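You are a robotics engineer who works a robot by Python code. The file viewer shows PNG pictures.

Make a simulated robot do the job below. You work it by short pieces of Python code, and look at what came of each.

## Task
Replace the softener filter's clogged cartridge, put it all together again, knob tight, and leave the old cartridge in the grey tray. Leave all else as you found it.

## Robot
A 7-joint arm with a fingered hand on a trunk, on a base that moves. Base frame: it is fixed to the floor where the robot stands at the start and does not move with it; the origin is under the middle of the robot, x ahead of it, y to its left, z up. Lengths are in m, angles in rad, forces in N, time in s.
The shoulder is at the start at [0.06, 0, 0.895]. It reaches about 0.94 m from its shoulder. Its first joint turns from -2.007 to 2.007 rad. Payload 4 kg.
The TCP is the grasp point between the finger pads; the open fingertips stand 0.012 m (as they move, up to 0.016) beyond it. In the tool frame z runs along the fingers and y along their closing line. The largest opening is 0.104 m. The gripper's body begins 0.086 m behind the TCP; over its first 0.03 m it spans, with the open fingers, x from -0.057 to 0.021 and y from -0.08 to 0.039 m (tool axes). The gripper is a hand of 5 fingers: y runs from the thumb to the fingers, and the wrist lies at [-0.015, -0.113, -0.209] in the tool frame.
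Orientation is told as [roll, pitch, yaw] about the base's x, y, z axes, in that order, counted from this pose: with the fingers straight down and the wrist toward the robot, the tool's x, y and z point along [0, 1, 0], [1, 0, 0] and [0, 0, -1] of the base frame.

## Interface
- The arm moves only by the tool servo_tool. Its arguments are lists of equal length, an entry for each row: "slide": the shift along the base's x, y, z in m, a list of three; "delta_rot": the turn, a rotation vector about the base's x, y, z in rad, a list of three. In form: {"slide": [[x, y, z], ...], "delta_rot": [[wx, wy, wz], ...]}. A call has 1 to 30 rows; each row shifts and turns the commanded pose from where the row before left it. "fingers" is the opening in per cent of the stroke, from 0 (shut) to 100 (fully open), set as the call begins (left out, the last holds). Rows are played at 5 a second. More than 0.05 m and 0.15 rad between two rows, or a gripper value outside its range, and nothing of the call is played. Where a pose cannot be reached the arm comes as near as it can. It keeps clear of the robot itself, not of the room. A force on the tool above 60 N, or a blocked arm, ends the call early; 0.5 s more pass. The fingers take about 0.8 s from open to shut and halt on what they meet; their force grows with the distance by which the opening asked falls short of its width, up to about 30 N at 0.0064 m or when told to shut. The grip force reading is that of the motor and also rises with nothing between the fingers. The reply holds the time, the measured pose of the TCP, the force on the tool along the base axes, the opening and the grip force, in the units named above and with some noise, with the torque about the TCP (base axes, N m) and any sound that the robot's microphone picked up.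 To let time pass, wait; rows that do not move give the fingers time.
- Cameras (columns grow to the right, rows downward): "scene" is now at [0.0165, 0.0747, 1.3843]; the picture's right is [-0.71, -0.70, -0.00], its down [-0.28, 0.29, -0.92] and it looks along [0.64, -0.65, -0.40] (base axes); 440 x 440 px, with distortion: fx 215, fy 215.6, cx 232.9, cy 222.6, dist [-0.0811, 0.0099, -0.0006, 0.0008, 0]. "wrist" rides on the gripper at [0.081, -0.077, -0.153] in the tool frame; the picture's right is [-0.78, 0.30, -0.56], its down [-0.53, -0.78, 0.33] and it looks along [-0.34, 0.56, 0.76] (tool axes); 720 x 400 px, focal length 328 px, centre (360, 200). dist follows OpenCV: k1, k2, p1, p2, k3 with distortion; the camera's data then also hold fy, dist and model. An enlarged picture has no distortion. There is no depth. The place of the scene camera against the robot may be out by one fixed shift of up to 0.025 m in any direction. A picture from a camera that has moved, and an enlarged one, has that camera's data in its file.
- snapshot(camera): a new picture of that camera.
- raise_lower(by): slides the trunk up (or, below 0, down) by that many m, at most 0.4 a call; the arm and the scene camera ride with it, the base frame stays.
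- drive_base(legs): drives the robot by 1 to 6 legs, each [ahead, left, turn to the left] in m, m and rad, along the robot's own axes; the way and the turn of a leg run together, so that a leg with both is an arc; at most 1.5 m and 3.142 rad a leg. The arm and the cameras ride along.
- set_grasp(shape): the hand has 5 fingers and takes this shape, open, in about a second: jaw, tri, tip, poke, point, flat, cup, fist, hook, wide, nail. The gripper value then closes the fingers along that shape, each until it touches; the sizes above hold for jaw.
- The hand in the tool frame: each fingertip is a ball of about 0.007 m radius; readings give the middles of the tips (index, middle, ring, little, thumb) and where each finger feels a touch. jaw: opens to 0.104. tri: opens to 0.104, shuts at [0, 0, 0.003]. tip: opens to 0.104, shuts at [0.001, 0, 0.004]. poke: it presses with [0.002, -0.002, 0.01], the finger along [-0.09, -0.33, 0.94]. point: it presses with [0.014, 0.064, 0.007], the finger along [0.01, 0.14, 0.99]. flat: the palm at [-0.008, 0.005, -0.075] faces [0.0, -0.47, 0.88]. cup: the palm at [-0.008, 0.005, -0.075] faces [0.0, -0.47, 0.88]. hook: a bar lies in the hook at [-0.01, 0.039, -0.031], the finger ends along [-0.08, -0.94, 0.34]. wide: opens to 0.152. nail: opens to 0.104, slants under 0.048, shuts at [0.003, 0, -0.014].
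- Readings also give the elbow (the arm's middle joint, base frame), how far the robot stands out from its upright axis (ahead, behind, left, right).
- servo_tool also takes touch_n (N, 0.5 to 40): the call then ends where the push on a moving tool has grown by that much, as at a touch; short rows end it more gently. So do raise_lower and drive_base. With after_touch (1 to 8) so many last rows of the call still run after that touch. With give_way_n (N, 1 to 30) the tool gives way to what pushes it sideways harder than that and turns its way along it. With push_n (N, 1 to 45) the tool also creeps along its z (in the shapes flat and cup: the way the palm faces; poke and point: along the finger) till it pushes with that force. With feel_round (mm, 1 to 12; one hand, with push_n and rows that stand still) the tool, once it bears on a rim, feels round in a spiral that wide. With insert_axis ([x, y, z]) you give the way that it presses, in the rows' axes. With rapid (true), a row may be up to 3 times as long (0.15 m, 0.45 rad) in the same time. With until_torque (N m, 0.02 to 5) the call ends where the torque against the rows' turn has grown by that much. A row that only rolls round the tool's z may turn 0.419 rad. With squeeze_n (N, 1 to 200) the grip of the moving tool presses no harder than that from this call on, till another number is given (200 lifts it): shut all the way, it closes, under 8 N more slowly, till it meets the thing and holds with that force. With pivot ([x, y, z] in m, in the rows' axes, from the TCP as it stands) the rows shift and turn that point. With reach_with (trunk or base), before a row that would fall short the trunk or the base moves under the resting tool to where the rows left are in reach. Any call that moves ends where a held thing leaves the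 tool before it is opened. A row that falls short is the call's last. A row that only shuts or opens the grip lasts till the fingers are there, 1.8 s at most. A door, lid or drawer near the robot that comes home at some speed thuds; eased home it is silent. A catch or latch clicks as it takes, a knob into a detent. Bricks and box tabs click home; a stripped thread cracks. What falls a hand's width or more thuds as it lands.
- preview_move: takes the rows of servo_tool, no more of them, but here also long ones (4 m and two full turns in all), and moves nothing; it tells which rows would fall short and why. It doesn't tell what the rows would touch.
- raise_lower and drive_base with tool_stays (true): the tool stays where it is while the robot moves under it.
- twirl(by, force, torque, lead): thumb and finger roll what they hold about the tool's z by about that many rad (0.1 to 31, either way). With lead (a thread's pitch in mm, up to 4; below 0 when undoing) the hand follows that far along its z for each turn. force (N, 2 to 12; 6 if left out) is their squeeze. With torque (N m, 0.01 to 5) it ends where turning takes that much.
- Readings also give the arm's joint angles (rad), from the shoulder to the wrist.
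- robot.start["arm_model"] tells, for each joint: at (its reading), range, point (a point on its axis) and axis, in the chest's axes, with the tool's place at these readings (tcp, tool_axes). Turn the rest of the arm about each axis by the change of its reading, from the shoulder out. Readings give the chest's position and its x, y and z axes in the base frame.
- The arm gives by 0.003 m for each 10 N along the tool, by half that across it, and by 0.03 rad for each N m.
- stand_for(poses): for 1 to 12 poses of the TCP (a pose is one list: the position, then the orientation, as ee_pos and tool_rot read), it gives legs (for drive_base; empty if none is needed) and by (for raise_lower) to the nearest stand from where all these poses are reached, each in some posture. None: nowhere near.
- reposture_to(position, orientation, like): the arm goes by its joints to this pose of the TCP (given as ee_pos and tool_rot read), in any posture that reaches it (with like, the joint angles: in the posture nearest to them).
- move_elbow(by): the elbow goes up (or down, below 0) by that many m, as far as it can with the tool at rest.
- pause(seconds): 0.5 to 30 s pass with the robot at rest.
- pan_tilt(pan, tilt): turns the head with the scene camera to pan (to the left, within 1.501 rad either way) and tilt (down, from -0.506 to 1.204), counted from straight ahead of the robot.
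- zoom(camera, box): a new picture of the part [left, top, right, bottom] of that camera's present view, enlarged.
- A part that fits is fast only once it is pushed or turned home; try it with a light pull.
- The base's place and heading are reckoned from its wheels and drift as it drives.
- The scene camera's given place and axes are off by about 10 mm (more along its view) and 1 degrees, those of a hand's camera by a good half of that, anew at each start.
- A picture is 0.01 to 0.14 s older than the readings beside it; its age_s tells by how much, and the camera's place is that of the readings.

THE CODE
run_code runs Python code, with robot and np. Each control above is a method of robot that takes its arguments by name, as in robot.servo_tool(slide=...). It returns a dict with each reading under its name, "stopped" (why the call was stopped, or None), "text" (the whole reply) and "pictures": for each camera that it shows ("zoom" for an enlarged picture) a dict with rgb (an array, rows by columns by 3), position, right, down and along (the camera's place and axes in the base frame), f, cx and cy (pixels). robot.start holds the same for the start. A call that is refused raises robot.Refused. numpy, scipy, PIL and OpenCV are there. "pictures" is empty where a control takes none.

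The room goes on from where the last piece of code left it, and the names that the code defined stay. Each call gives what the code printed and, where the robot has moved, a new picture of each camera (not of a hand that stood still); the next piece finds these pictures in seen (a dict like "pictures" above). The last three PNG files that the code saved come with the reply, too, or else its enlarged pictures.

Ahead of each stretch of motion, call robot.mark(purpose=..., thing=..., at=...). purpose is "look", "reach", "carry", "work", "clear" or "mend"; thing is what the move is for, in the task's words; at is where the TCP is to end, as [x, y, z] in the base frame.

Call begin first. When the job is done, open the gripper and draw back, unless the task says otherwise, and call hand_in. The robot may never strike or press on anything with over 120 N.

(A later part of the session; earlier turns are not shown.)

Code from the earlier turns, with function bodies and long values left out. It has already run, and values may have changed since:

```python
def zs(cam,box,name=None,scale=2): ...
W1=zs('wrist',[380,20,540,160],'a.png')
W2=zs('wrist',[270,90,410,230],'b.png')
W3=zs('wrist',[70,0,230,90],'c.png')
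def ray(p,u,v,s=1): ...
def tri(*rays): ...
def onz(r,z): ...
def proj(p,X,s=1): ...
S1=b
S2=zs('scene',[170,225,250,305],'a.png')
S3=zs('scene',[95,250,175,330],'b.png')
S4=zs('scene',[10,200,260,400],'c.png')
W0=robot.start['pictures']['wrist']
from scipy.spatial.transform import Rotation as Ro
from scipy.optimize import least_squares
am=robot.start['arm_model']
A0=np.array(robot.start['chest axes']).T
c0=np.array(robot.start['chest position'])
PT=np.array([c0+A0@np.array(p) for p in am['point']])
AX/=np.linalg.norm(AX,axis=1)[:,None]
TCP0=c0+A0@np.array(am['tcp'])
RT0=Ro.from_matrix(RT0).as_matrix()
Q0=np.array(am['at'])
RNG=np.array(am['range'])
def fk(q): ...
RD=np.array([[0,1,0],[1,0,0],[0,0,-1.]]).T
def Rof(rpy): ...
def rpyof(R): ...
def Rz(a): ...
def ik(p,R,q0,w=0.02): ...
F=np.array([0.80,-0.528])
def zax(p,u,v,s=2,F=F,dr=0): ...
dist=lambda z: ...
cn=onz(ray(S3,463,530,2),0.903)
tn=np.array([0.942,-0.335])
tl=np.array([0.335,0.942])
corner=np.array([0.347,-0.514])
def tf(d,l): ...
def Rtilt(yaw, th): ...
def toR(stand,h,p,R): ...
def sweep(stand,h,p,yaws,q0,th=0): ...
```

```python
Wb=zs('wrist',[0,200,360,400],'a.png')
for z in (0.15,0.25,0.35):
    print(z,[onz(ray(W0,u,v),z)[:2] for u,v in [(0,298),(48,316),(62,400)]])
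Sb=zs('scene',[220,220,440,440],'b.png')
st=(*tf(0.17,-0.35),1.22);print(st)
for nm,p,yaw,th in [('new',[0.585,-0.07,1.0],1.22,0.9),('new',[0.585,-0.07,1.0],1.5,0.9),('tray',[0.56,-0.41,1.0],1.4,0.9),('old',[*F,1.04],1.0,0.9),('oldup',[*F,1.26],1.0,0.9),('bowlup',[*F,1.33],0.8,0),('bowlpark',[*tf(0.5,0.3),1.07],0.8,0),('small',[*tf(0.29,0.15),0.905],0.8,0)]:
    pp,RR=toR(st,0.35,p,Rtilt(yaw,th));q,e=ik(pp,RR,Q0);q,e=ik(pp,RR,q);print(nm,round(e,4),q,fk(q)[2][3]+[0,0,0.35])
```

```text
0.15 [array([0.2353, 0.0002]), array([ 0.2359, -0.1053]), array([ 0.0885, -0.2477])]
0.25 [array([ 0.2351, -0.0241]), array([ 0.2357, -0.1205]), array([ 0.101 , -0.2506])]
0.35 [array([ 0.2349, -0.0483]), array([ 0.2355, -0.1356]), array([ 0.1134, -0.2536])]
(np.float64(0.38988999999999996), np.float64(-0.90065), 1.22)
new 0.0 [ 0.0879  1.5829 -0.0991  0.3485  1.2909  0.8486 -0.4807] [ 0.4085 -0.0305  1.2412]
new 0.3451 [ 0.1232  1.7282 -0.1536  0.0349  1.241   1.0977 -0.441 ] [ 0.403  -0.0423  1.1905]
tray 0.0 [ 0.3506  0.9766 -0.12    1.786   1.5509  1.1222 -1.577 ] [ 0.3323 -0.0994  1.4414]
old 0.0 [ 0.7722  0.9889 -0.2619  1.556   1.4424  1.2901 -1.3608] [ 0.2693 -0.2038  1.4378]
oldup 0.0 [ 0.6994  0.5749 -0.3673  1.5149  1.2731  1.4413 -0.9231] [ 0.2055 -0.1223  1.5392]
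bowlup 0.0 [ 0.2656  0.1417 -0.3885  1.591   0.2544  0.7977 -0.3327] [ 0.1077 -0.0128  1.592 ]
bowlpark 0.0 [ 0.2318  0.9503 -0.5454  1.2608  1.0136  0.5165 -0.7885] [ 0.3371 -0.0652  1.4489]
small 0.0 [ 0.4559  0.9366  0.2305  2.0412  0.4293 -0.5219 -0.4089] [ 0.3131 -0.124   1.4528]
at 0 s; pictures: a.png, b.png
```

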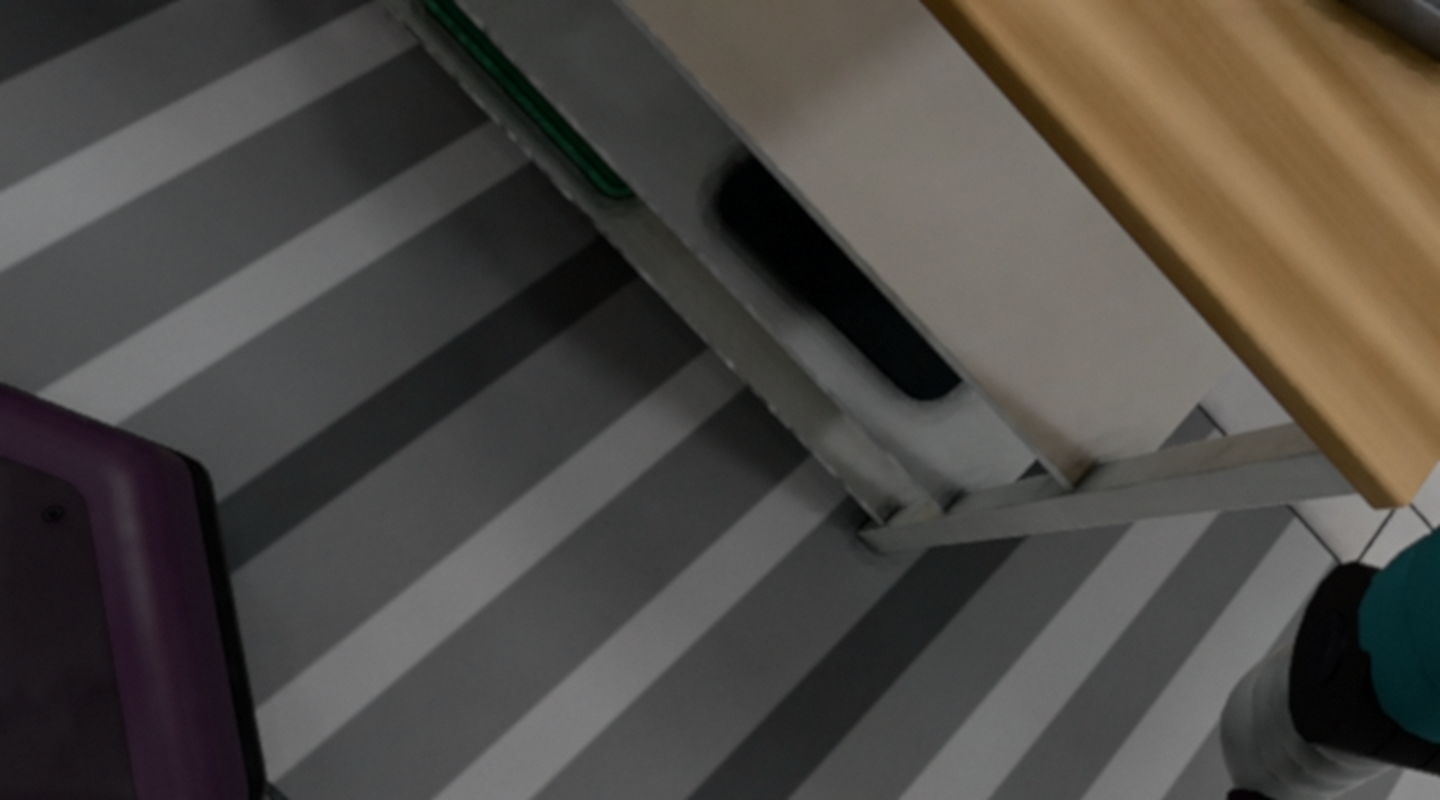

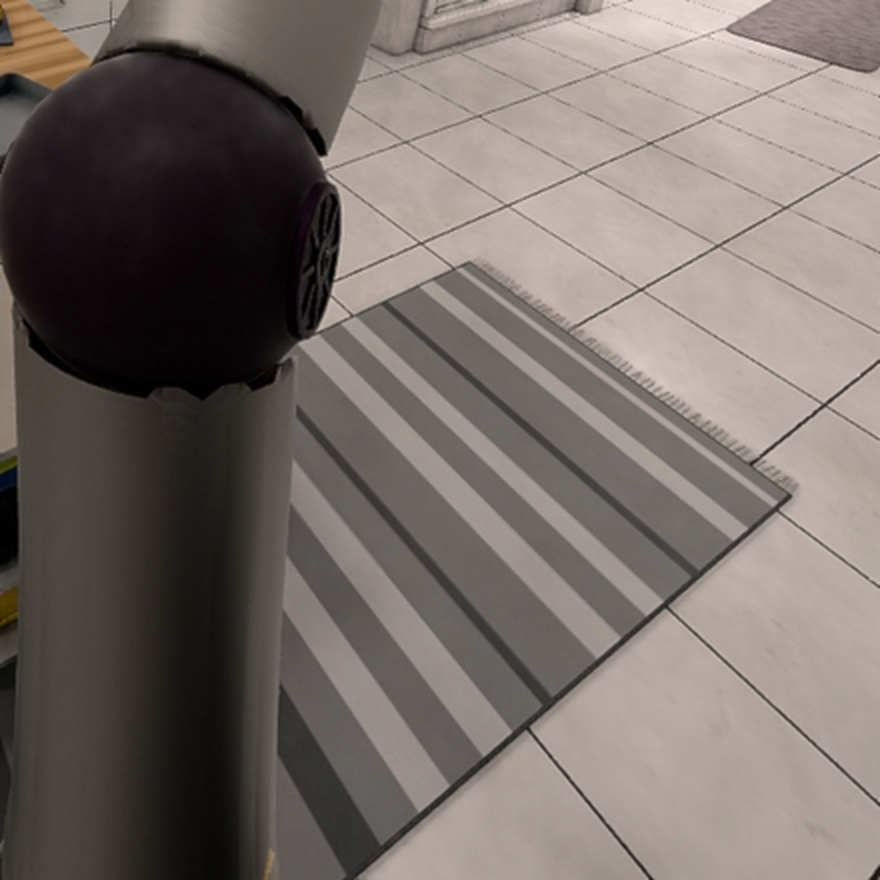

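```python
KEYS=['clock','ee_pos','tool_rot','wrist_force','torque','opening','grip_force']
last=robot.start
def show(r,full=False):
    global last
    last=r
    if full: print(r['text'])
    else:
        print({k:(np.round(r[k],4).tolist() if k in r else None) for k in KEYS},'STOP:',r['stopped'])
        for k in r:
            if k not in robot.start and k not in ('pictures',): print('   ',k,':',r[k])
    return r
robot.mark(purpose='reach',thing='knob of the softener filter',at=[0.80,-0.53,1.135])
show(robot.raise_lower(by=0.35))
E=tf(0.20,-0.34);M=np.array([-0.05,-0.58]);dl=E-M
tw=(Rz(-0.61)@np.r_[dl,0])[:2]*0.61/np.sin(0.61)
print(E,tw)
show(robot.drive_base(legs=[[M[0],M[1],0],[tw[0],tw[1],1.22]]))
show(robot.pan_tilt(pan=-0.3,tilt=0.85),True)
```

```text
{'clock': 4.8, 'ee_pos': [0.3088, -0.3616, 1.51], 'tool_rot': [-0.001, -0.003, 0.003], 'wrist_force': [-0.2, -0.9, -0.2], 'torque': [-0.02, 0.0, 0.01], 'opening': 0.1034, 'grip_force': 0.0} STOP: None
[ 0.4215 -0.9013] [ 0.2155 -0.568 ]
{'clock': 12.1, 'ee_pos': [0.8676, -0.7148, 1.5109], 'tool_rot': [0.0, -0.002, 1.22], 'wrist_force': [-0.6, 0.8, 1.1], 'torque': [-0.01, 0.0, -0.04], 'opening': 0.1038, 'grip_force': 0.1} STOP: None
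    cut short : leg 2
clock: 13.4
ee_pos: [0.8662, -0.7144, 1.51]
tool_rot: [-0.001, -0.002, 1.22]
wrist_force: [-0.5, 0.3, -0.2]
torque: [-0.01, 0.01, -0.02]
opening: 0.1038
grip_force: 0.0
shape: jaw
fingertips: [[0.0058, 0.0581, 0.0027], [-0.0103, 0.0585, 0.0047], [-0.0279, 0.0589, 0.0], [-0.0431, 0.057, -0.0188], [-0.0003, -0.0583, 0.002]]
joint angles: [0.81, 0.234, -0.574, 0.988, 0.77, 1.728, -1.15]
elbow: [0.5071, -0.7952, 1.5843]
trunk travel left (down, up): [-0.825, 0.165]
robot x, y, heading: [0.4133, -0.882, 1.221]
stands out: [0.388, 0.276, 0.276, 0.434]
chest position: [0.42, -0.8818, 1.2509]
chest axes: [[0.3455, 0.9384, -0.0015], [-0.9384, 0.3455, 0.0053], [0.0055, -0.0004, 1.0]]
head pan, tilt: [-0.298, 0.848]
at 13 s; pictures: scene, wrist
```

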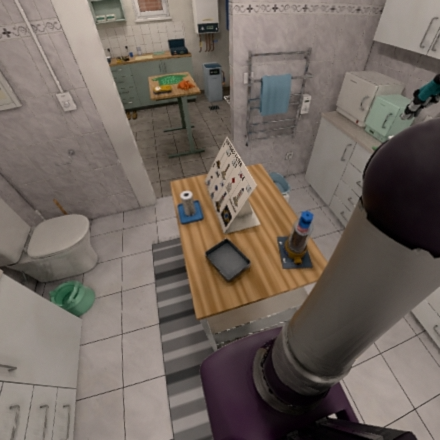

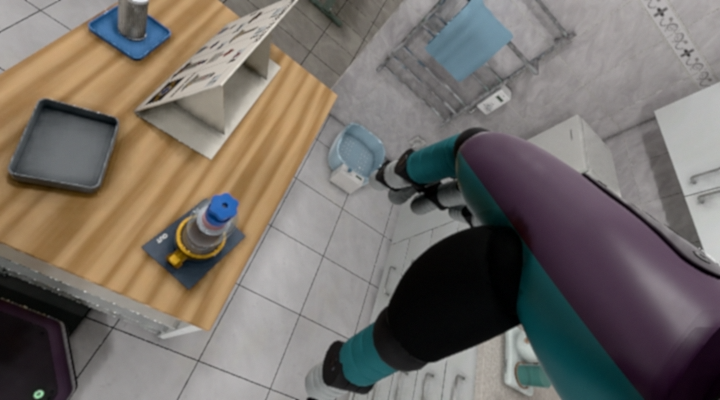

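```python
Sa=zs('scene',[262,200,336,274],'a.png')
Wa=zs('wrist',[110,185,290,295],'b.png')
Sg=zs('scene',[160,150,340,330],'c.png')
Wf=seen['wrist'];Sf=seen['scene']
for p in (Sa,Wa): print({a:b for a,b in p.items() if a!='rgb'},p['rgb'].shape)
```

```text
{'position': array([ 0.3216, -0.8017,  1.6892]), 'right': array([ 0.7951, -0.6065, -0.0047]), 'down': array([-0.4587, -0.5963, -0.6589]), 'along': array([ 0.3968,  0.526 , -0.7523]), 'f': 1241.2, 'cx': -168.6, 'cy': 134.4, 'age_s': 0.036} (440, 440, 3)
{'position': array([ 0.764 , -0.7595,  1.6633]), 'right': array([0.8311, 0.0104, 0.556 ]), 'down': array([ 0.2351, -0.9127, -0.3343]), 'along': array([ 0.504 ,  0.4086, -0.7609]), 'f': 1193.0, 'cx': 941.8, 'cy': 54.5, 'age_s': 0.047} (400, 720, 3)
at 13 s; pictures: a.png, b.png, c.png
```

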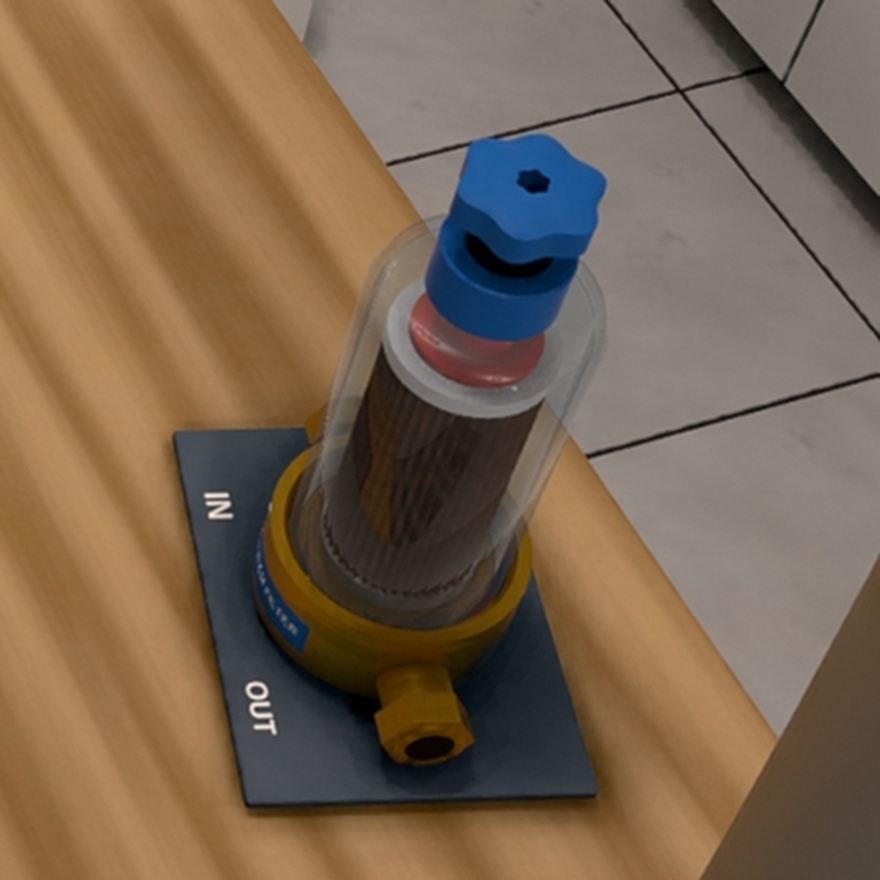

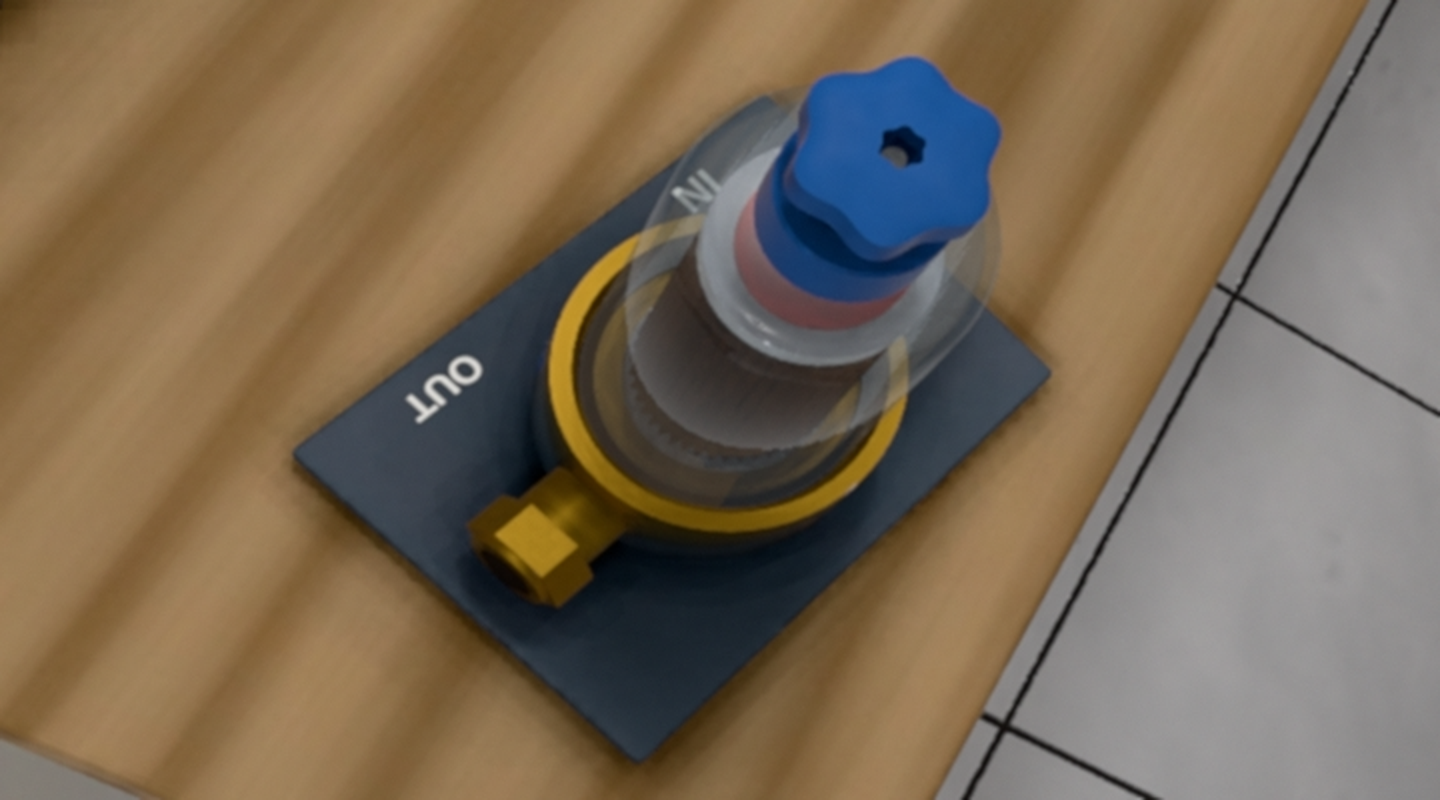

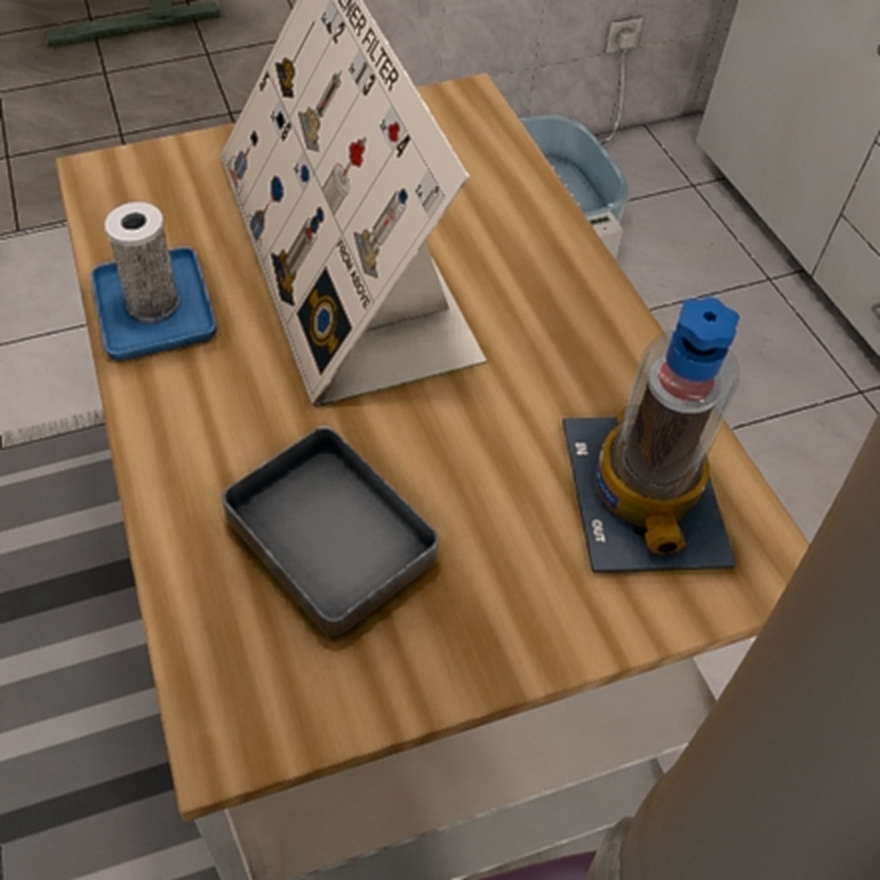

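```python
print('knob',tri(ray(Sa,534,181,2),ray(Wa,902,146,2)))
for n,(s,w) in dict(pIN=((174,433),(766,96)),pOUT=((246,803),(294,455)),pOUTb=((596,794),(637,759)),OUT=((260,708),(445,388))).items():
    print(n,tri(ray(Sa,*s,2),ray(Wa,*w,2)))
for n,(s,w) in dict(cardfront=((316,402),(137,111)),cardback=((485,360),(211,157)),tray1=((324,430),(117,119)),tray2=((437,541),(98,189)),tray3=((335,620),(10,174)),tray4=((226,498),(43,101))).items():
    print(n,tri(ray(Sg,*s,2),ray(Wf,*w,1)))
Wt=zs('wrist',[270,130,510,400],'a.png')
print({a:b for a,b in Wt.items() if a!='rgb'})
Rt=Rof(last['tool_rot']);P=np.array(last['ee_pos'])
for t in last['fingertips']: print(proj(Wt,P+Rt@np.array(t),2))
print(Rt.T@(Wt['position']-P),Rt.T@Wt['right'],Rt.T@Wt['down'],Rt.T@Wt['along'])
```

```text
knob (array([ 0.8532, -0.547 ,  1.1273]), [0.002136310053235854, 0.0021363100532357524])
pIN (array([ 0.8492, -0.4465,  0.8951]), [0.004736278932721847, 0.004736278932721937])
pOUT (array([ 0.7534, -0.5789,  0.8919]), [0.00437763132925243, 0.004377631329252608])
pOUTb (array([ 0.8537, -0.6523,  0.8952]), [0.0032865779442835382, 0.0032865779442836983])
OUT (array([ 0.7842, -0.5552,  0.8949]), [0.00406064379861634, 0.0040606437986162895])
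cardfront (array([ 0.6715, -0.2762,  0.8897]), [0.0035554889899514336, 0.0035554889899513603])
cardback (array([ 0.8397, -0.3413,  0.8956]), [0.003267847953348117, 0.0032678479533481725])
tray1 (array([ 0.6469, -0.3249,  0.9142]), [0.003775163521200773, 0.003775163521200831])
tray2 (array([ 0.6571, -0.4809,  0.9072]), [0.005315828653167402, 0.0053158286531672675])
tray3 (array([ 0.538 , -0.4908,  0.9186]), [0.004882905257772658, 0.004882905257772526])
tray4 (array([ 0.5317, -0.3332,  0.9144]), [0.0041349856108325, 0.004134985610832535])
{'position': array([ 0.764 , -0.7595,  1.6633]), 'right': array([0.8311, 0.0104, 0.556 ]), 'down': array([ 0.2351, -0.9127, -0.3343]), 'along': array([ 0.504 ,  0.4086, -0.7609]), 'f': 486.0, 'cx': 315.6, 'cy': 103.7, 'age_s': 0.047}
[681.7633 148.6827]
[729.7341 189.0252]
[798.4443 221.2172]
[902.9399 236.6991]
[518.9953 707.8977]
[ 0.0803 -0.0772 -0.1535] [-0.7775  0.2965 -0.5546] [-0.5341 -0.777   0.3333] [-0.3321  0.5554  0.7623]
at 13 s; pictures: a.png
```

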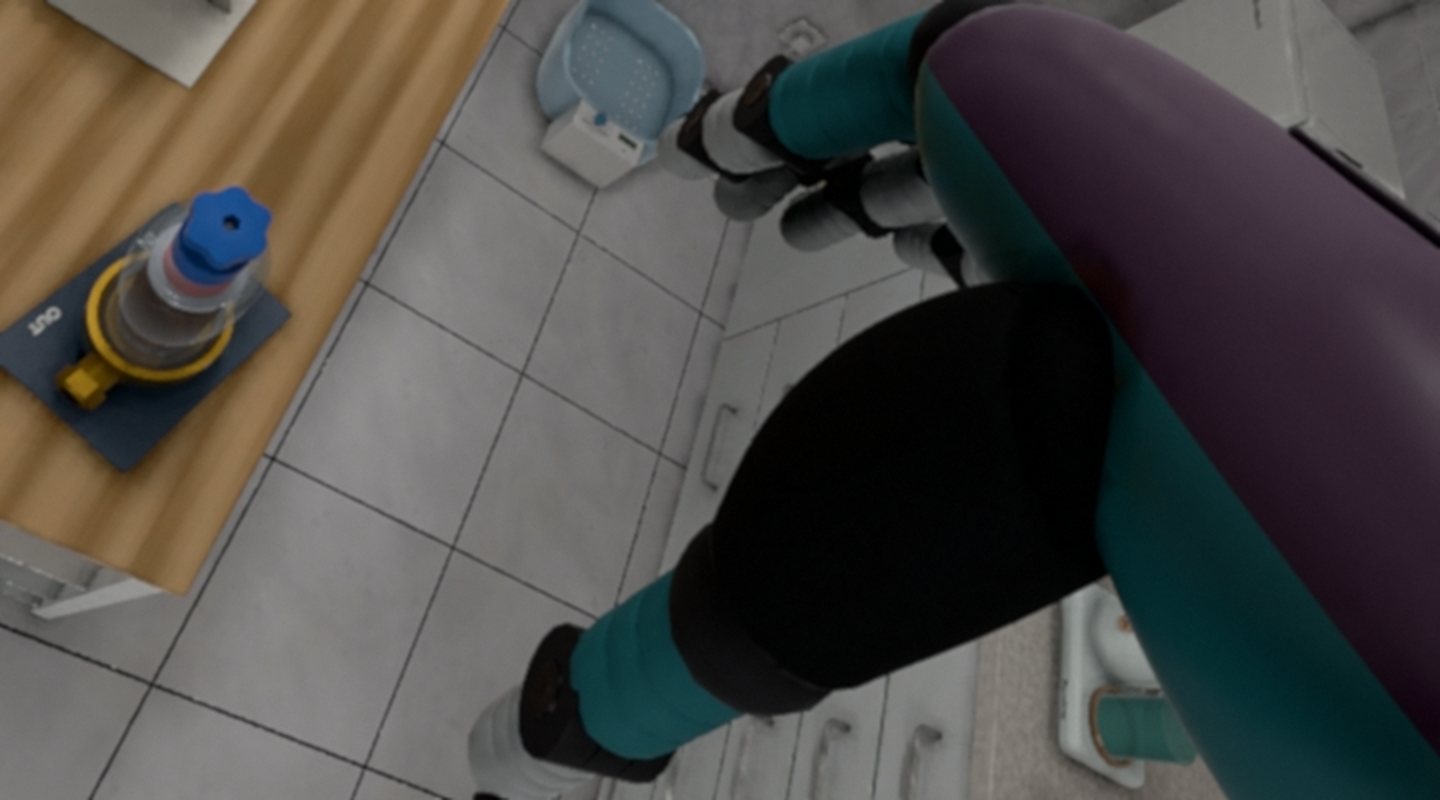

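```python
def pose(r=None):
    r=r or last
    return np.array(r['ee_pos']),Rof(r['tool_rot'])
def rows(way,start=None,v=0.04,w=0.13,ease=True,nmin=1):
    """way: list of (p,R); smooth path with eased ends; returns slide, delta_rot"""
    p0,R0=start if start is not None else pose()
    Ps=[np.array(p0)];Rs=[R0]
    for p,R in way: Ps.append(np.array(p,float));Rs.append(R if R is not None else Rs[-1])
    DP=[];DR=[];T=[0]
    dense=[(Ps[0],Rs[0])]
    for i in range(1,len(Ps)):
        rv=Ro.from_matrix(Rs[i]@Rs[i-1].T).as_rotvec()
        t=max(np.linalg.norm(Ps[i]-Ps[i-1])/v,np.linalg.norm(rv)/w,1e-6)
        T.append(T[-1]+t);DP.append(Ps[i]-Ps[i-1]);DR.append(rv)
    tot=T[-1]
    if ease:
        n=max(nmin,int(np.ceil(tot+2.0)))
        wts=np.ones(n)
        if n>=4: wts[[0,-1]]=0.3;wts[[1,-2]]=0.7
        elif n==3: wts[[0,-1]]=0.5
        while wts.sum()<tot: wts=np.insert(wts,len(wts)//2,1.0)
    else: wts=np.ones(max(nmin,int(np.ceil(tot))))
    s=np.cumsum(wts)/wts.sum()*tot
    sl=[];dr=[];pp,RR=Ps[0],Rs[0]
    for x in s:
        i=min(np.searchsorted(T,x-1e-9),len(T)-1);i=max(i,1);a=(x-T[i-1])/(T[i]-T[i-1])
        p=Ps[i-1]+a*DP[i-1];R=Ro.from_rotvec(a*DR[i-1]).as_matrix()@Rs[i-1]
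        sl.append((p-pp).tolist());dr.append(Ro.from_matrix(R@RR.T).as_rotvec().tolist());pp,RR=p,R
    return sl,dr
def go(way,v=0.04,w=0.13,hold=0,ease=True,nmin=1,full=False,**kw):
    sl,dr=rows(way,v=v,w=w,ease=ease,nmin=nmin)
    sl+= [[0,0,0]]*hold;dr+=[[0,0,0]]*hold
    while len(sl)>30:
        r=robot.servo_tool(slide=sl[:30],delta_rot=dr[:30],**kw);sl=sl[30:];dr=dr[30:]
        if r['stopped']: return show(r,True)
    return show(robot.servo_tool(slide=sl,delta_rot=dr,**kw),full)
def TD(yaw): return Rtilt(yaw,0)
K=np.array([0.853,-0.547,1.127])
P,Rn=pose()
for y0,y1 in ((-1.5,2.7),(-1.0,3.2)):
    sl=[(K+[0,0,0.2]-P).tolist(),[0,0,-0.2]]+[[0,0,0]]*12
    dr=[[0,0,(y0-1.22)/2]]*2+[[0,0,(y1-y0)/12]]*12
    print(robot.preview_move(slide=sl,delta_rot=dr)['text'])
# lobe angles
for u,v in [(912,58),(1001,125),(975,218),(885,252),(795,190),(808,95)]:
    c=onz(ray(Wa,902,146,2),1.127);x=onz(ray(Wa,u,v,2),1.127)-c;print(np.linalg.norm(x),np.degrees(np.arctan2(x[1],x[0]))%60)
```

```text
every row is in reach
fingertips at the last pose, as now bent (base frame): [[0.795, -0.528, 1.124], [0.801, -0.513, 1.123], [0.809, -0.497, 1.127], [0.817, -0.485, 1.146], [0.903, -0.573, 1.124]]
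every row is in reach
fingertips at the last pose, as now bent (base frame): [[0.792, -0.557, 1.124], [0.79, -0.54, 1.123], [0.789, -0.523, 1.127], [0.791, -0.508, 1.146], [0.909, -0.544, 1.124]]
0.021640272804625424 33.98043438549976
0.022816471953963822 26.928348630469348
0.02261024289817959 23.95360112942476
0.02540673117595342 31.657391342882406
0.025193822481453933 37.73276666503844
0.022508085540852475 41.69108395136084
at 13 s; pictures: scene, wrist
```

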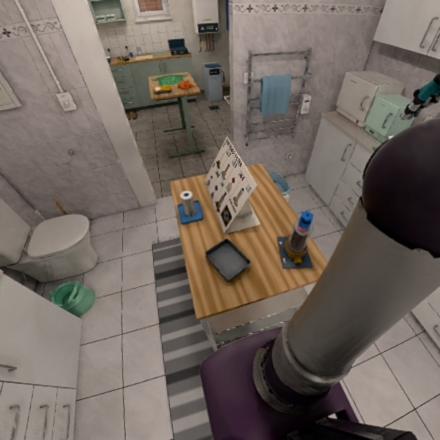

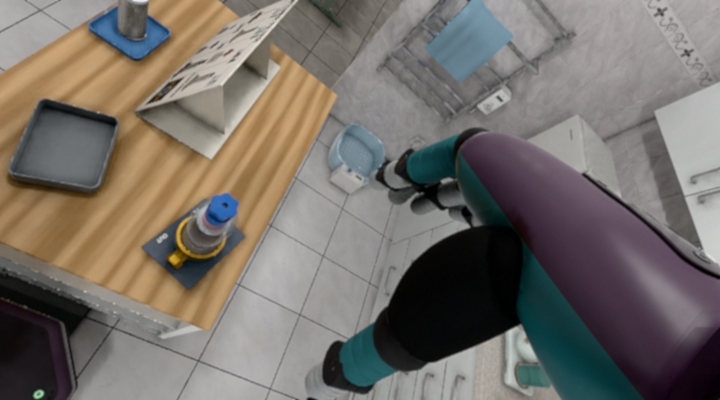

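```python
robot.mark(purpose='reach',thing='knob of the softener filter',at=[0.853,-0.547,1.124])
show(robot.set_grasp(shape='tri'));print(last['fingertips'])
go([(K+[0,0,0.16],TD(0.1))],hold=1,fingers=70,full=True)
Wb_full=robot.snapshot(camera='wrist')['pictures']['wrist']
def zat(cam,X,half,name=None,scale=2,full=None):
    full=full or robot.snapshot(camera=cam)['pictures'][cam]
    if cam=='scene':
        q=np.array(X)-full['position'];z=q@full['along'];x=q@full['right']/z;y=q@full['down']/z
        k1,k2,p1,p2,k3=full['dist'];r2=x*x+y*y;g=1+k1*r2+k2*r2*r2
        u=full['cx']+full['f']*(x*g+2*p1*x*y+p2*(r2+2*x*x));v=full['cy']+full['fy']*(y*g+p1*(r2+2*y*y)+2*p2*x*y)
        hx=hy=half;Wd,Ht=440,440
    else:
        u,v=proj(full,X);hy=half;hx=half*1.8;Wd,Ht=720,400
    u=np.clip(u,hx,Wd-hx);v=np.clip(v,hy,Ht-hy)
    return zs(cam,[int(round(u-hx)),int(round(v-hy)),int(round(u+hx)),int(round(v+hy))],name,scale)
Wb=zat('wrist',K-[0,0,0.09],90,'a.png',full=Wb_full)
```

```text
{'clock': 14.3, 'ee_pos': [0.8663, -0.7145, 1.5101], 'tool_rot': [-0.001, -0.002, 1.22], 'wrist_force': [0.8, 0.4, 0.1], 'torque': [0.03, 0.01, -0.01], 'opening': 0.1021, 'grip_force': 0.0} STOP: None
[[0.008, 0.0586, 0.0029], [-0.0095, 0.0586, 0.0045], [-0.0255, -0.0068, -0.0525], [-0.0371, -0.01, -0.056], [-0.0003, -0.0583, 0.002]]
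clock: 17.8
ee_pos: [0.85, -0.5484, 1.2857]
tool_rot: [-0.001, 0.002, 0.099]
wrist_force: [-0.5, 0.1, 0.2]
torque: [0.01, -0.02, -0.01]
opening: 0.0718
grip_force: 0.1
shape: tri
fingertips: [[0.009, 0.043, 0.004], [-0.0094, 0.0436, 0.0038], [-0.0243, -0.0068, -0.0551], [-0.0363, -0.009, -0.0622], [0.0003, -0.0443, 0.0035]]
joint angles: [0.157, 0.164, -0.407, 1.703, -0.398, 0.766, 0.792]
elbow: [0.4623, -0.7747, 1.5908]
joints allow a turn about the tool's z of: [1.92, -2.793]
trunk travel left (down, up): [-0.825, 0.165]
robot x, y, heading: [0.4135, -0.882, 1.221]
stands out: [0.507, 0.276, 0.276, 0.367]
chest position: [0.419, -0.8809, 1.2511]
chest axes: [[0.3455, 0.9384, -0.0019], [-0.9384, 0.3455, 0.0049], [0.0053, 0.0, 1.0]]
head pan, tilt: [-0.298, 0.848]
at 18 s; pictures: scene, wrist, a.png
```

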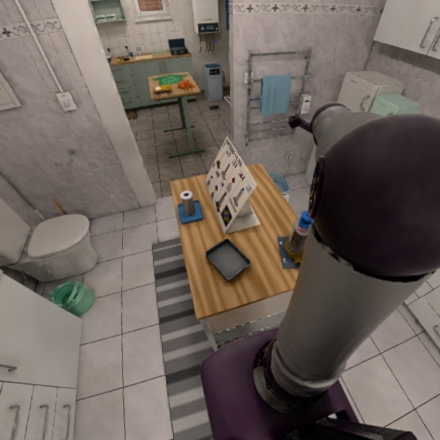

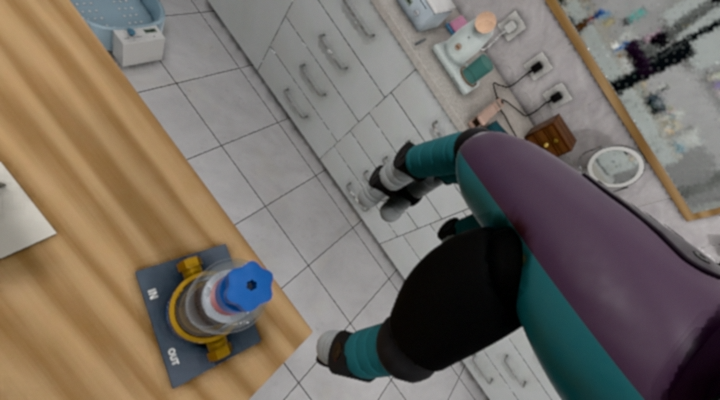

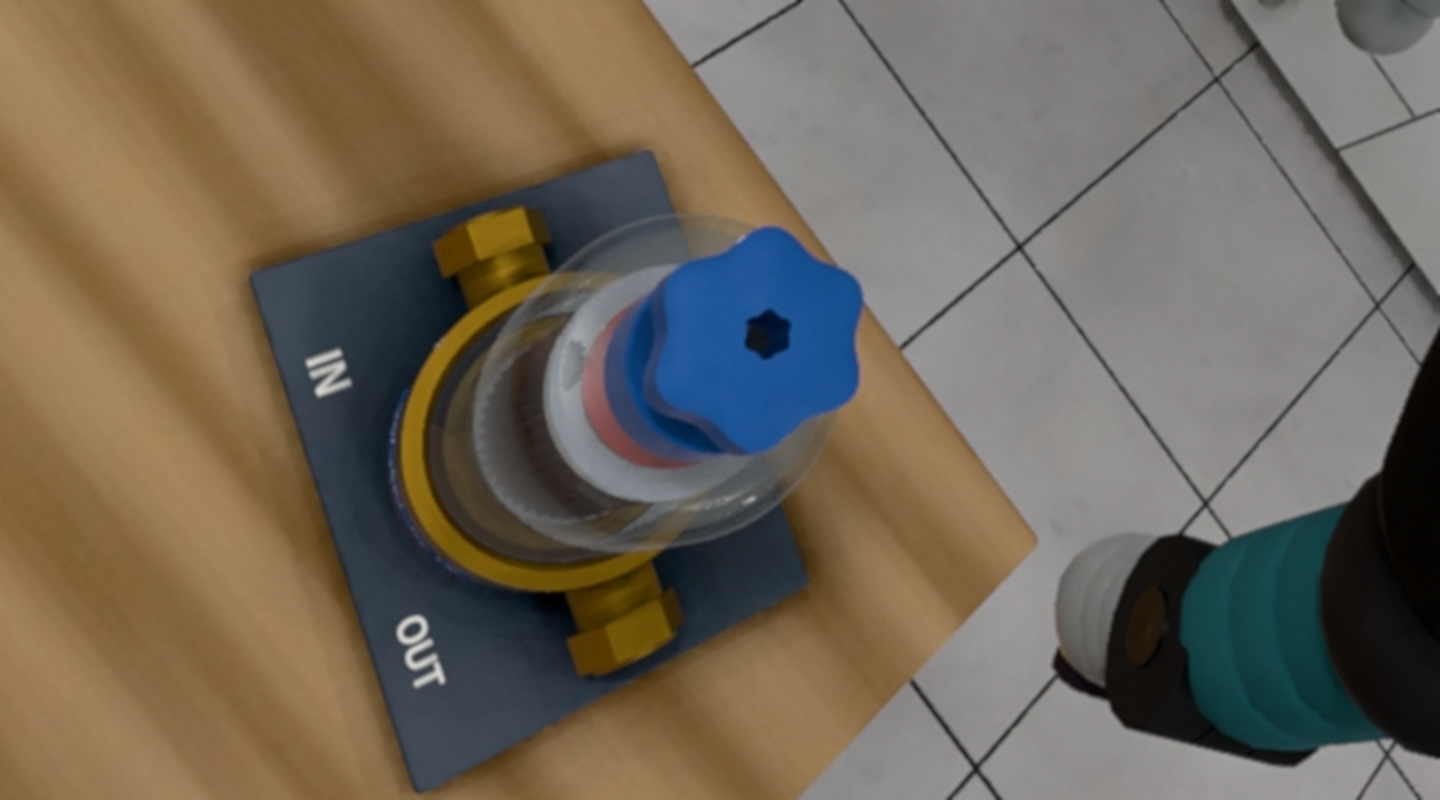

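```python
print(tri(ray(Wa,902,146,2),ray(Wb,768,333,2)))
rb=last
go([(K+[0,0,0.05],TD(-1.01))],hold=2,full=True)
rc=last
Wc_full=robot.snapshot(camera='wrist')['pictures']['wrist']
Wc=zat('wrist',K-[0,0,0.08],120,'a.png',full=Wc_full)
Wc2=zat('wrist',K,45,'b.png',full=Wc_full)
```

```text
(array([ 0.8583, -0.537 ,  1.0958]), [0.00024585810176953714, 0.0002458581017697953])
clock: 20.4
ee_pos: [0.8532, -0.5464, 1.1777]
tool_rot: [-0.001, -0.003, -1.008]
wrist_force: [0.4, -0.6, -0.4]
mean force: [0.01, -0.01, -0.1]
torque: [-0.03, -0.02, 0.02]
opening: 0.0718
grip_force: 0.1
shape: tri
fingertips: [[0.009, 0.043, 0.004], [-0.0094, 0.0436, 0.0038], [-0.0243, -0.0068, -0.0551], [-0.0363, -0.009, -0.0622], [0.0003, -0.0443, 0.0035]]
joint angles: [0.003, 0.623, -0.571, 1.482, -0.342, 1.241, 1.857]
elbow: [0.5046, -0.6322, 1.5283]
joints allow a turn about the tool's z of: [1.571, -4.712]
trunk travel left (down, up): [-0.825, 0.165]
robot x, y, heading: [0.4135, -0.882, 1.221]
stands out: [0.582, 0.276, 0.276, 0.354]
chest position: [0.4203, -0.8805, 1.25]
chest axes: [[0.3455, 0.9384, -0.0026], [-0.9384, 0.3455, 0.0049], [0.0055, 0.0007, 1.0]]
head pan, tilt: [-0.298, 0.848]
at 20 s; pictures: scene, wrist, a.png, b.png
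```

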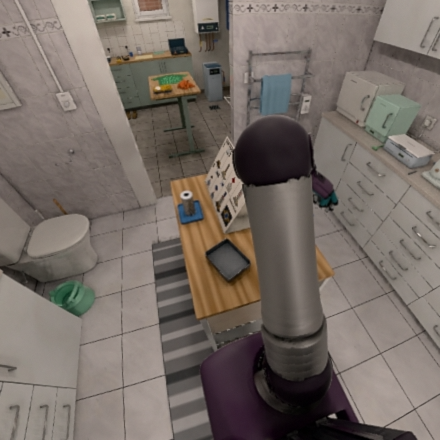

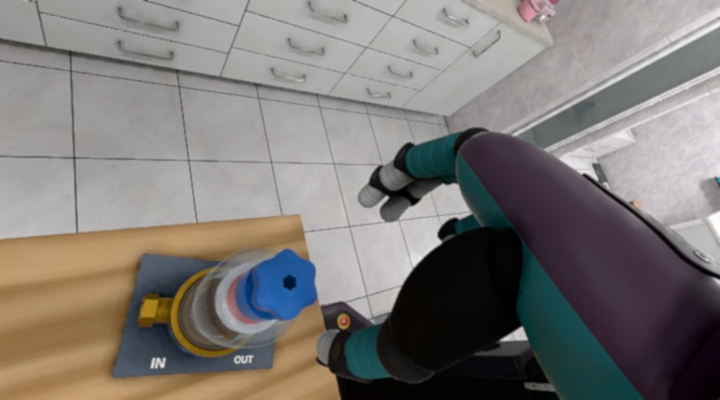

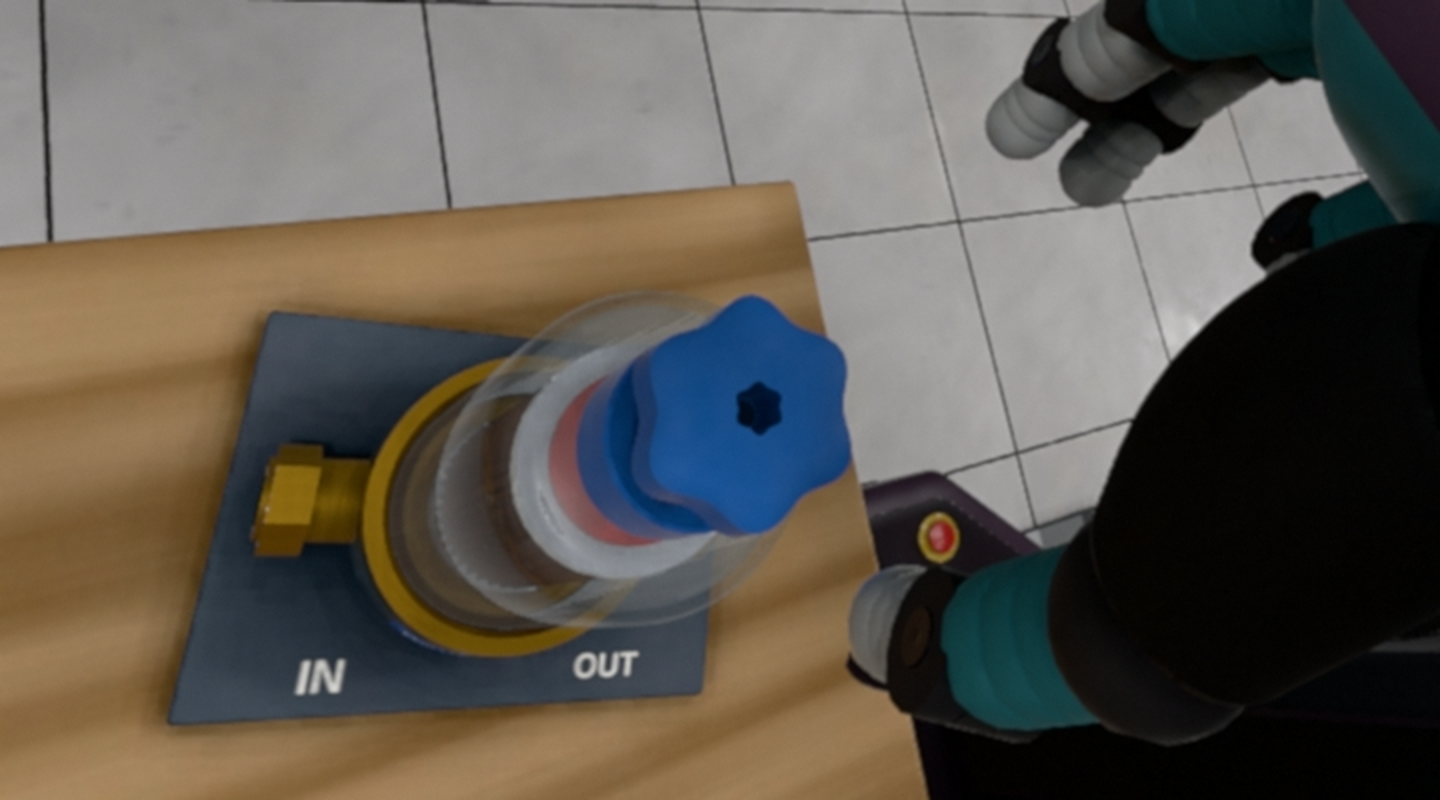

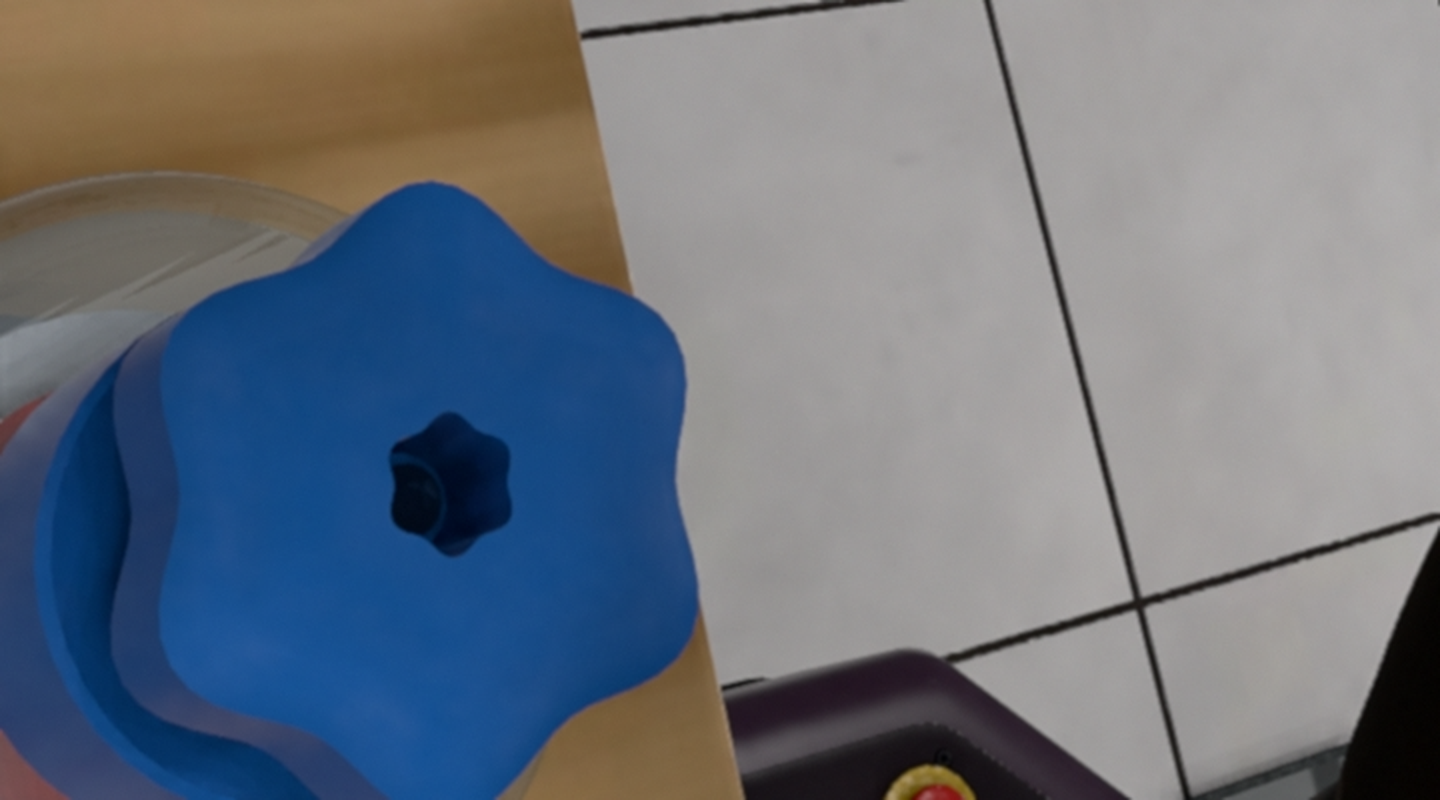

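```python
CP=np.array([0.081,-0.077,-0.153]);CR=np.array([[-0.7775,0.2965,-0.5546],[-0.5341,-0.777,0.3333],[-0.3321,0.5554,0.7623]]).T
def camR(p): return np.array([p['right'],p['down'],p['along']]).T
Rc_=Rof(rc['tool_rot']);print(Rc_.T@(Wc['position']-rc['ee_pos']),(Rc_.T@camR(Wc)).T)
Rb_=Rof(rb['tool_rot']);print(Rb_.T@(Wb['position']-rb['ee_pos']),(Rb_.T@camR(Wb)).T)
def corr(p,e):
    q=dict(p);R=camR(p);q['position']=p['position']+R@e[:3]
    R2=R@Ro.from_rotvec(e[3:6]).as_matrix();q['right'],q['down'],q['along']=R2.T
    return q
obs=[('knob',Wa,(902,146)),('knob',Wb,(768,333)),('knob',Wc,(759,408)),('knob',Wc2,(451,484)),
('pIN',Wa,(766,96)),('pOUT',Wa,(294,455)),('pOUTb',Wa,(637,759)),('pINb',Wa,(1050,372)),('OUT',Wa,(445,388)),
('pIN',Wb,(251,274)),('pOUT',Wb,(418,792)),('pOUTb',Wb,(807,581)),('pINb',Wb,(651,151)),('OUT',Wb,(420,652)),('IN',Wb,(328,373)),('tc',Wb,(1038,542)),
('pIN',Wc,(168,722)),('pOUT',Wc,(701,692)),('pINb',Wc,(272,312)),('OUT',Wc,(606,665)),('IN',Wc,(320,677)),('tc',Wc,(793,182)),('tc',Wt,(186,594))]
sobs=[('knob',Sa,(534,181)),('pIN',Sa,(174,433)),('pOUT',Sa,(246,803)),('pOUTb',Sa,(596,794)),('OUT',Sa,(260,708)),('IN',Sa,(218,506))]
names=['knob','pIN','pOUT','pOUTb','pINb','OUT','IN','tc']
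X0=np.array([tri(*[ray(p,*uv,2) for n,p,uv in obs if n==m])[0] for m in names]);print(X0)
tipobs=[(np.array([0.009,0.043,0.004]),(1020,124)),(np.array([-0.0094,0.0436,0.0038]),(1094,170))]
def nomcam(p):
    q=dict(p);q['position']=CP;q['right'],q['down'],q['along']=CR.T;return q
def res(x):
    ew,es=x[:6],x[6:12];X=dict(zip(names,x[12:].reshape(-1,3)));r=[]
    for n,p,uv in obs:
        d=np.linalg.norm(X[n]-p['position']);sig=np.hypot(1.5,2*p['f']*np.hypot(0.0004/d,0.001))
        r+=list((proj(corr(p,ew),X[n],2)-uv)/sig)
    for n,p,uv in sobs: r+=list((proj(corr(p,es),X[n],2)-uv)/2)
    for t,uv in tipobs: r+=list((proj(corr(nomcam(Wc),ew),t,2)-uv)/5)
    r+=list(ew/[.004,.004,.006,.01,.01,.01])+list(es/[.02,.02,.02,.017,.017,.017])
    zs_=np.array([X[n][2] for n in names[1:7]]);r+=list((zs_-zs_.mean())/0.0005)
    c=np.mean([X[n] for n in names[1:5]],axis=0);r+=list((c[:2]-X['knob'][:2])/0.001)
    return np.array(r)
s=least_squares(res,np.r_[np.zeros(12),X0.ravel()],x_scale=0.01)
print(s.x[:6],s.x[6:12],s.cost);print(dict(zip(names,s.x[12:].reshape(-1,3))));print(np.round(s.fun,1))
cov=np.linalg.inv(s.jac.T@s.jac);print(np.sqrt(np.diag(cov))[:15])
EW=s.x[:6];ES=s.x[6:12]
```

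```text
[ 0.0801 -0.0779 -0.1523] [[-0.7759  0.2977 -0.5562]
 [-0.5361 -0.776   0.3323]
 [-0.3327  0.556   0.7617]]
[ 0.0821 -0.0766 -0.1532] [[-0.7772  0.2954 -0.5556]
 [-0.5343 -0.7763  0.3346]
 [-0.3324  0.5569  0.7612]]
[[ 0.8571 -0.5371  1.0981]
 [ 0.8543 -0.4218  0.8238]
 [ 0.7485 -0.5692  0.8371]
 [ 0.859  -0.6483  0.8404]
 [ 0.9654 -0.5035  0.8273]
 [ 0.7818 -0.5432  0.838 ]
 [ 0.8376 -0.4623  0.8345]
 [ 0.9188 -0.7304  0.8304]]
[-0.002   0.0026  0.0038  0.0155  0.0074  0.0024] [-0.0002 -0.0019  0.0049 -0.0091 -0.0087 -0.0042] 6.577617479669467
{'knob': array([ 0.859 , -0.5342,  1.1088]), 'pIN': array([ 0.8565, -0.4273,  0.8659]), 'pOUT': array([ 0.7577, -0.5654,  0.8658]), 'pOUTb': array([ 0.8624, -0.64  ,  0.866 ]), 'pINb': array([ 0.9612, -0.5027,  0.8661]), 'OUT': array([ 0.7894, -0.5406,  0.8663]), 'IN': array([ 0.8433, -0.4649,  0.8662]), 'tc': array([ 0.9201, -0.7186,  0.8584])}
[-0.3  0.   0.1 -0.1 -0.1  0.  -0.2 -0.  -0.1 -0.2 -0.1 -1.1  0.5  0.2  0.3  0.4 -0.4  0.   0.1 -0.1  0.6  0.6  0.   0.8 -0.2 -0.2  0.1 -0.2 -0.1
 -0.3  0.2 -0.4  0.4  0.4 -0.   0.   0.2  0.4 -0.7 -0.6 -0.1 -0.3  0.1  0.3 -0.3  0.1  0.1 -0.2  0.4 -0.5  0.4 -0.3 -0.2 -0.3 -0.4  0.7 -0.3  0.7
 -0.1 -0.1 -0.1  0.4 -0.5  0.6  0.6  1.6  0.7  0.2 -0.  -0.1  0.2 -0.5 -0.5 -0.2 -0.3 -0.4 -0.1  0.1  0.4  0.3  0.4  0.3]
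[0.0008 0.0008 0.0017 0.0029 0.002  0.0033 0.0052 0.0064 0.0057 0.0066 0.0053 0.0058 0.0005 0.0005 0.0016]
at 20 s; pictures: none, as the robot has not moved
```

```python
cw=lambda p:corr(p,EW)
cs=lambda p:corr(p,ES)
print('knob top',tri(ray(cs(S1),338,105,2),ray(cw(W1),1042,179,2)))
print('plate corner',tri(ray(cs(S1),149,838,2),ray(cw(W1),317,422,2)))
print('IN',tri(ray(cs(S1),256,809,2),ray(cw(W1),381,496,2)))
print('OUT',tri(ray(cs(S1),513,789,2),ray(cw(W1),491,697,2)))
print('card corner',tri(ray(cs(S2),144,433,2),ray(cw(W2),447,29,2)))
print('grey near-left bot',tri(ray(cs(S2),495,531,2),ray(cw(W2),405,445,2)))
for n,(s_,w) in dict(cardfront=((316,402),(137,111)),cardback=((485,360),(211,157)),tray1=((324,430),(117,119)),tray2=((437,541),(98,189)),tray3=((335,620),(10,174)),tray4=((226,498),(43,101))).items():
    print(n,tri(ray(cs(Sg),*s_,2),ray(cw(Wf),*w,1)))
K=np.array([0.859,-0.5342,1.1088])
c=onz(ray(cw(Wc2),451,484,2),K[2])
for u,v in [(430,182),(672,322),(688,635),(178,680),(180,325),(566,272),(676,470),(572,716),(178,497),(300,266)]:
    x=onz(ray(cw(Wc2),u,v,2),K[2])-c;print(round(np.linalg.norm(x),4),round(np.degrees(np.arctan2(x[1],x[0]))%60,1))
```

```text
knob top (array([ 0.8413, -0.5451,  1.1256]), [0.002053039920784782, 0.0020530399207846933])
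plate corner (array([ 0.835 , -0.4438,  0.8938]), [0.00117920727865523, 0.001179207278655503])
IN (array([ 0.8198, -0.4775,  0.8982]), [0.001168433146178377, 0.0011684331461784994])
OUT (array([ 0.7669, -0.5475,  0.9001]), [0.0009767719575481796, 0.0009767719575480302])
card corner (array([ 0.6554, -0.2826,  0.889 ]), [6.811805011995048e-05, 6.811805011985289e-05])
grey near-left bot (array([ 0.5201, -0.3334,  0.8918]), [0.00037534408154837775, 0.00037534408154828777])
cardfront (array([ 0.6718, -0.2535,  0.8625]), [0.002477489617398186, 0.0024774896173982578])
cardback (array([ 0.8464, -0.3179,  0.8652]), [0.00244443967137595, 0.002444439671375799])
tray1 (array([ 0.6467, -0.3047,  0.8889]), [0.001634370855632918, 0.0016343708556328287])
tray2 (array([ 0.6582, -0.4655,  0.8815]), [0.0009584280484013528, 0.0009584280484014136])
tray3 (array([ 0.5361, -0.4771,  0.8947]), [0.0007081444343259862, 0.0007081444343260664])
tray4 (array([ 0.5284, -0.3148,  0.8904]), [0.0010131041689548192, 0.0010131041689548654])
0.0238 32.6
0.0236 32.8
0.0232 28.3
0.0251 32.2
0.0244 30.3
0.0197 58.0
0.0195 2.2
0.02 57.9
0.0213 1.4
0.0205 5.4
at 20 s; pictures: none, as the robot has not moved
```

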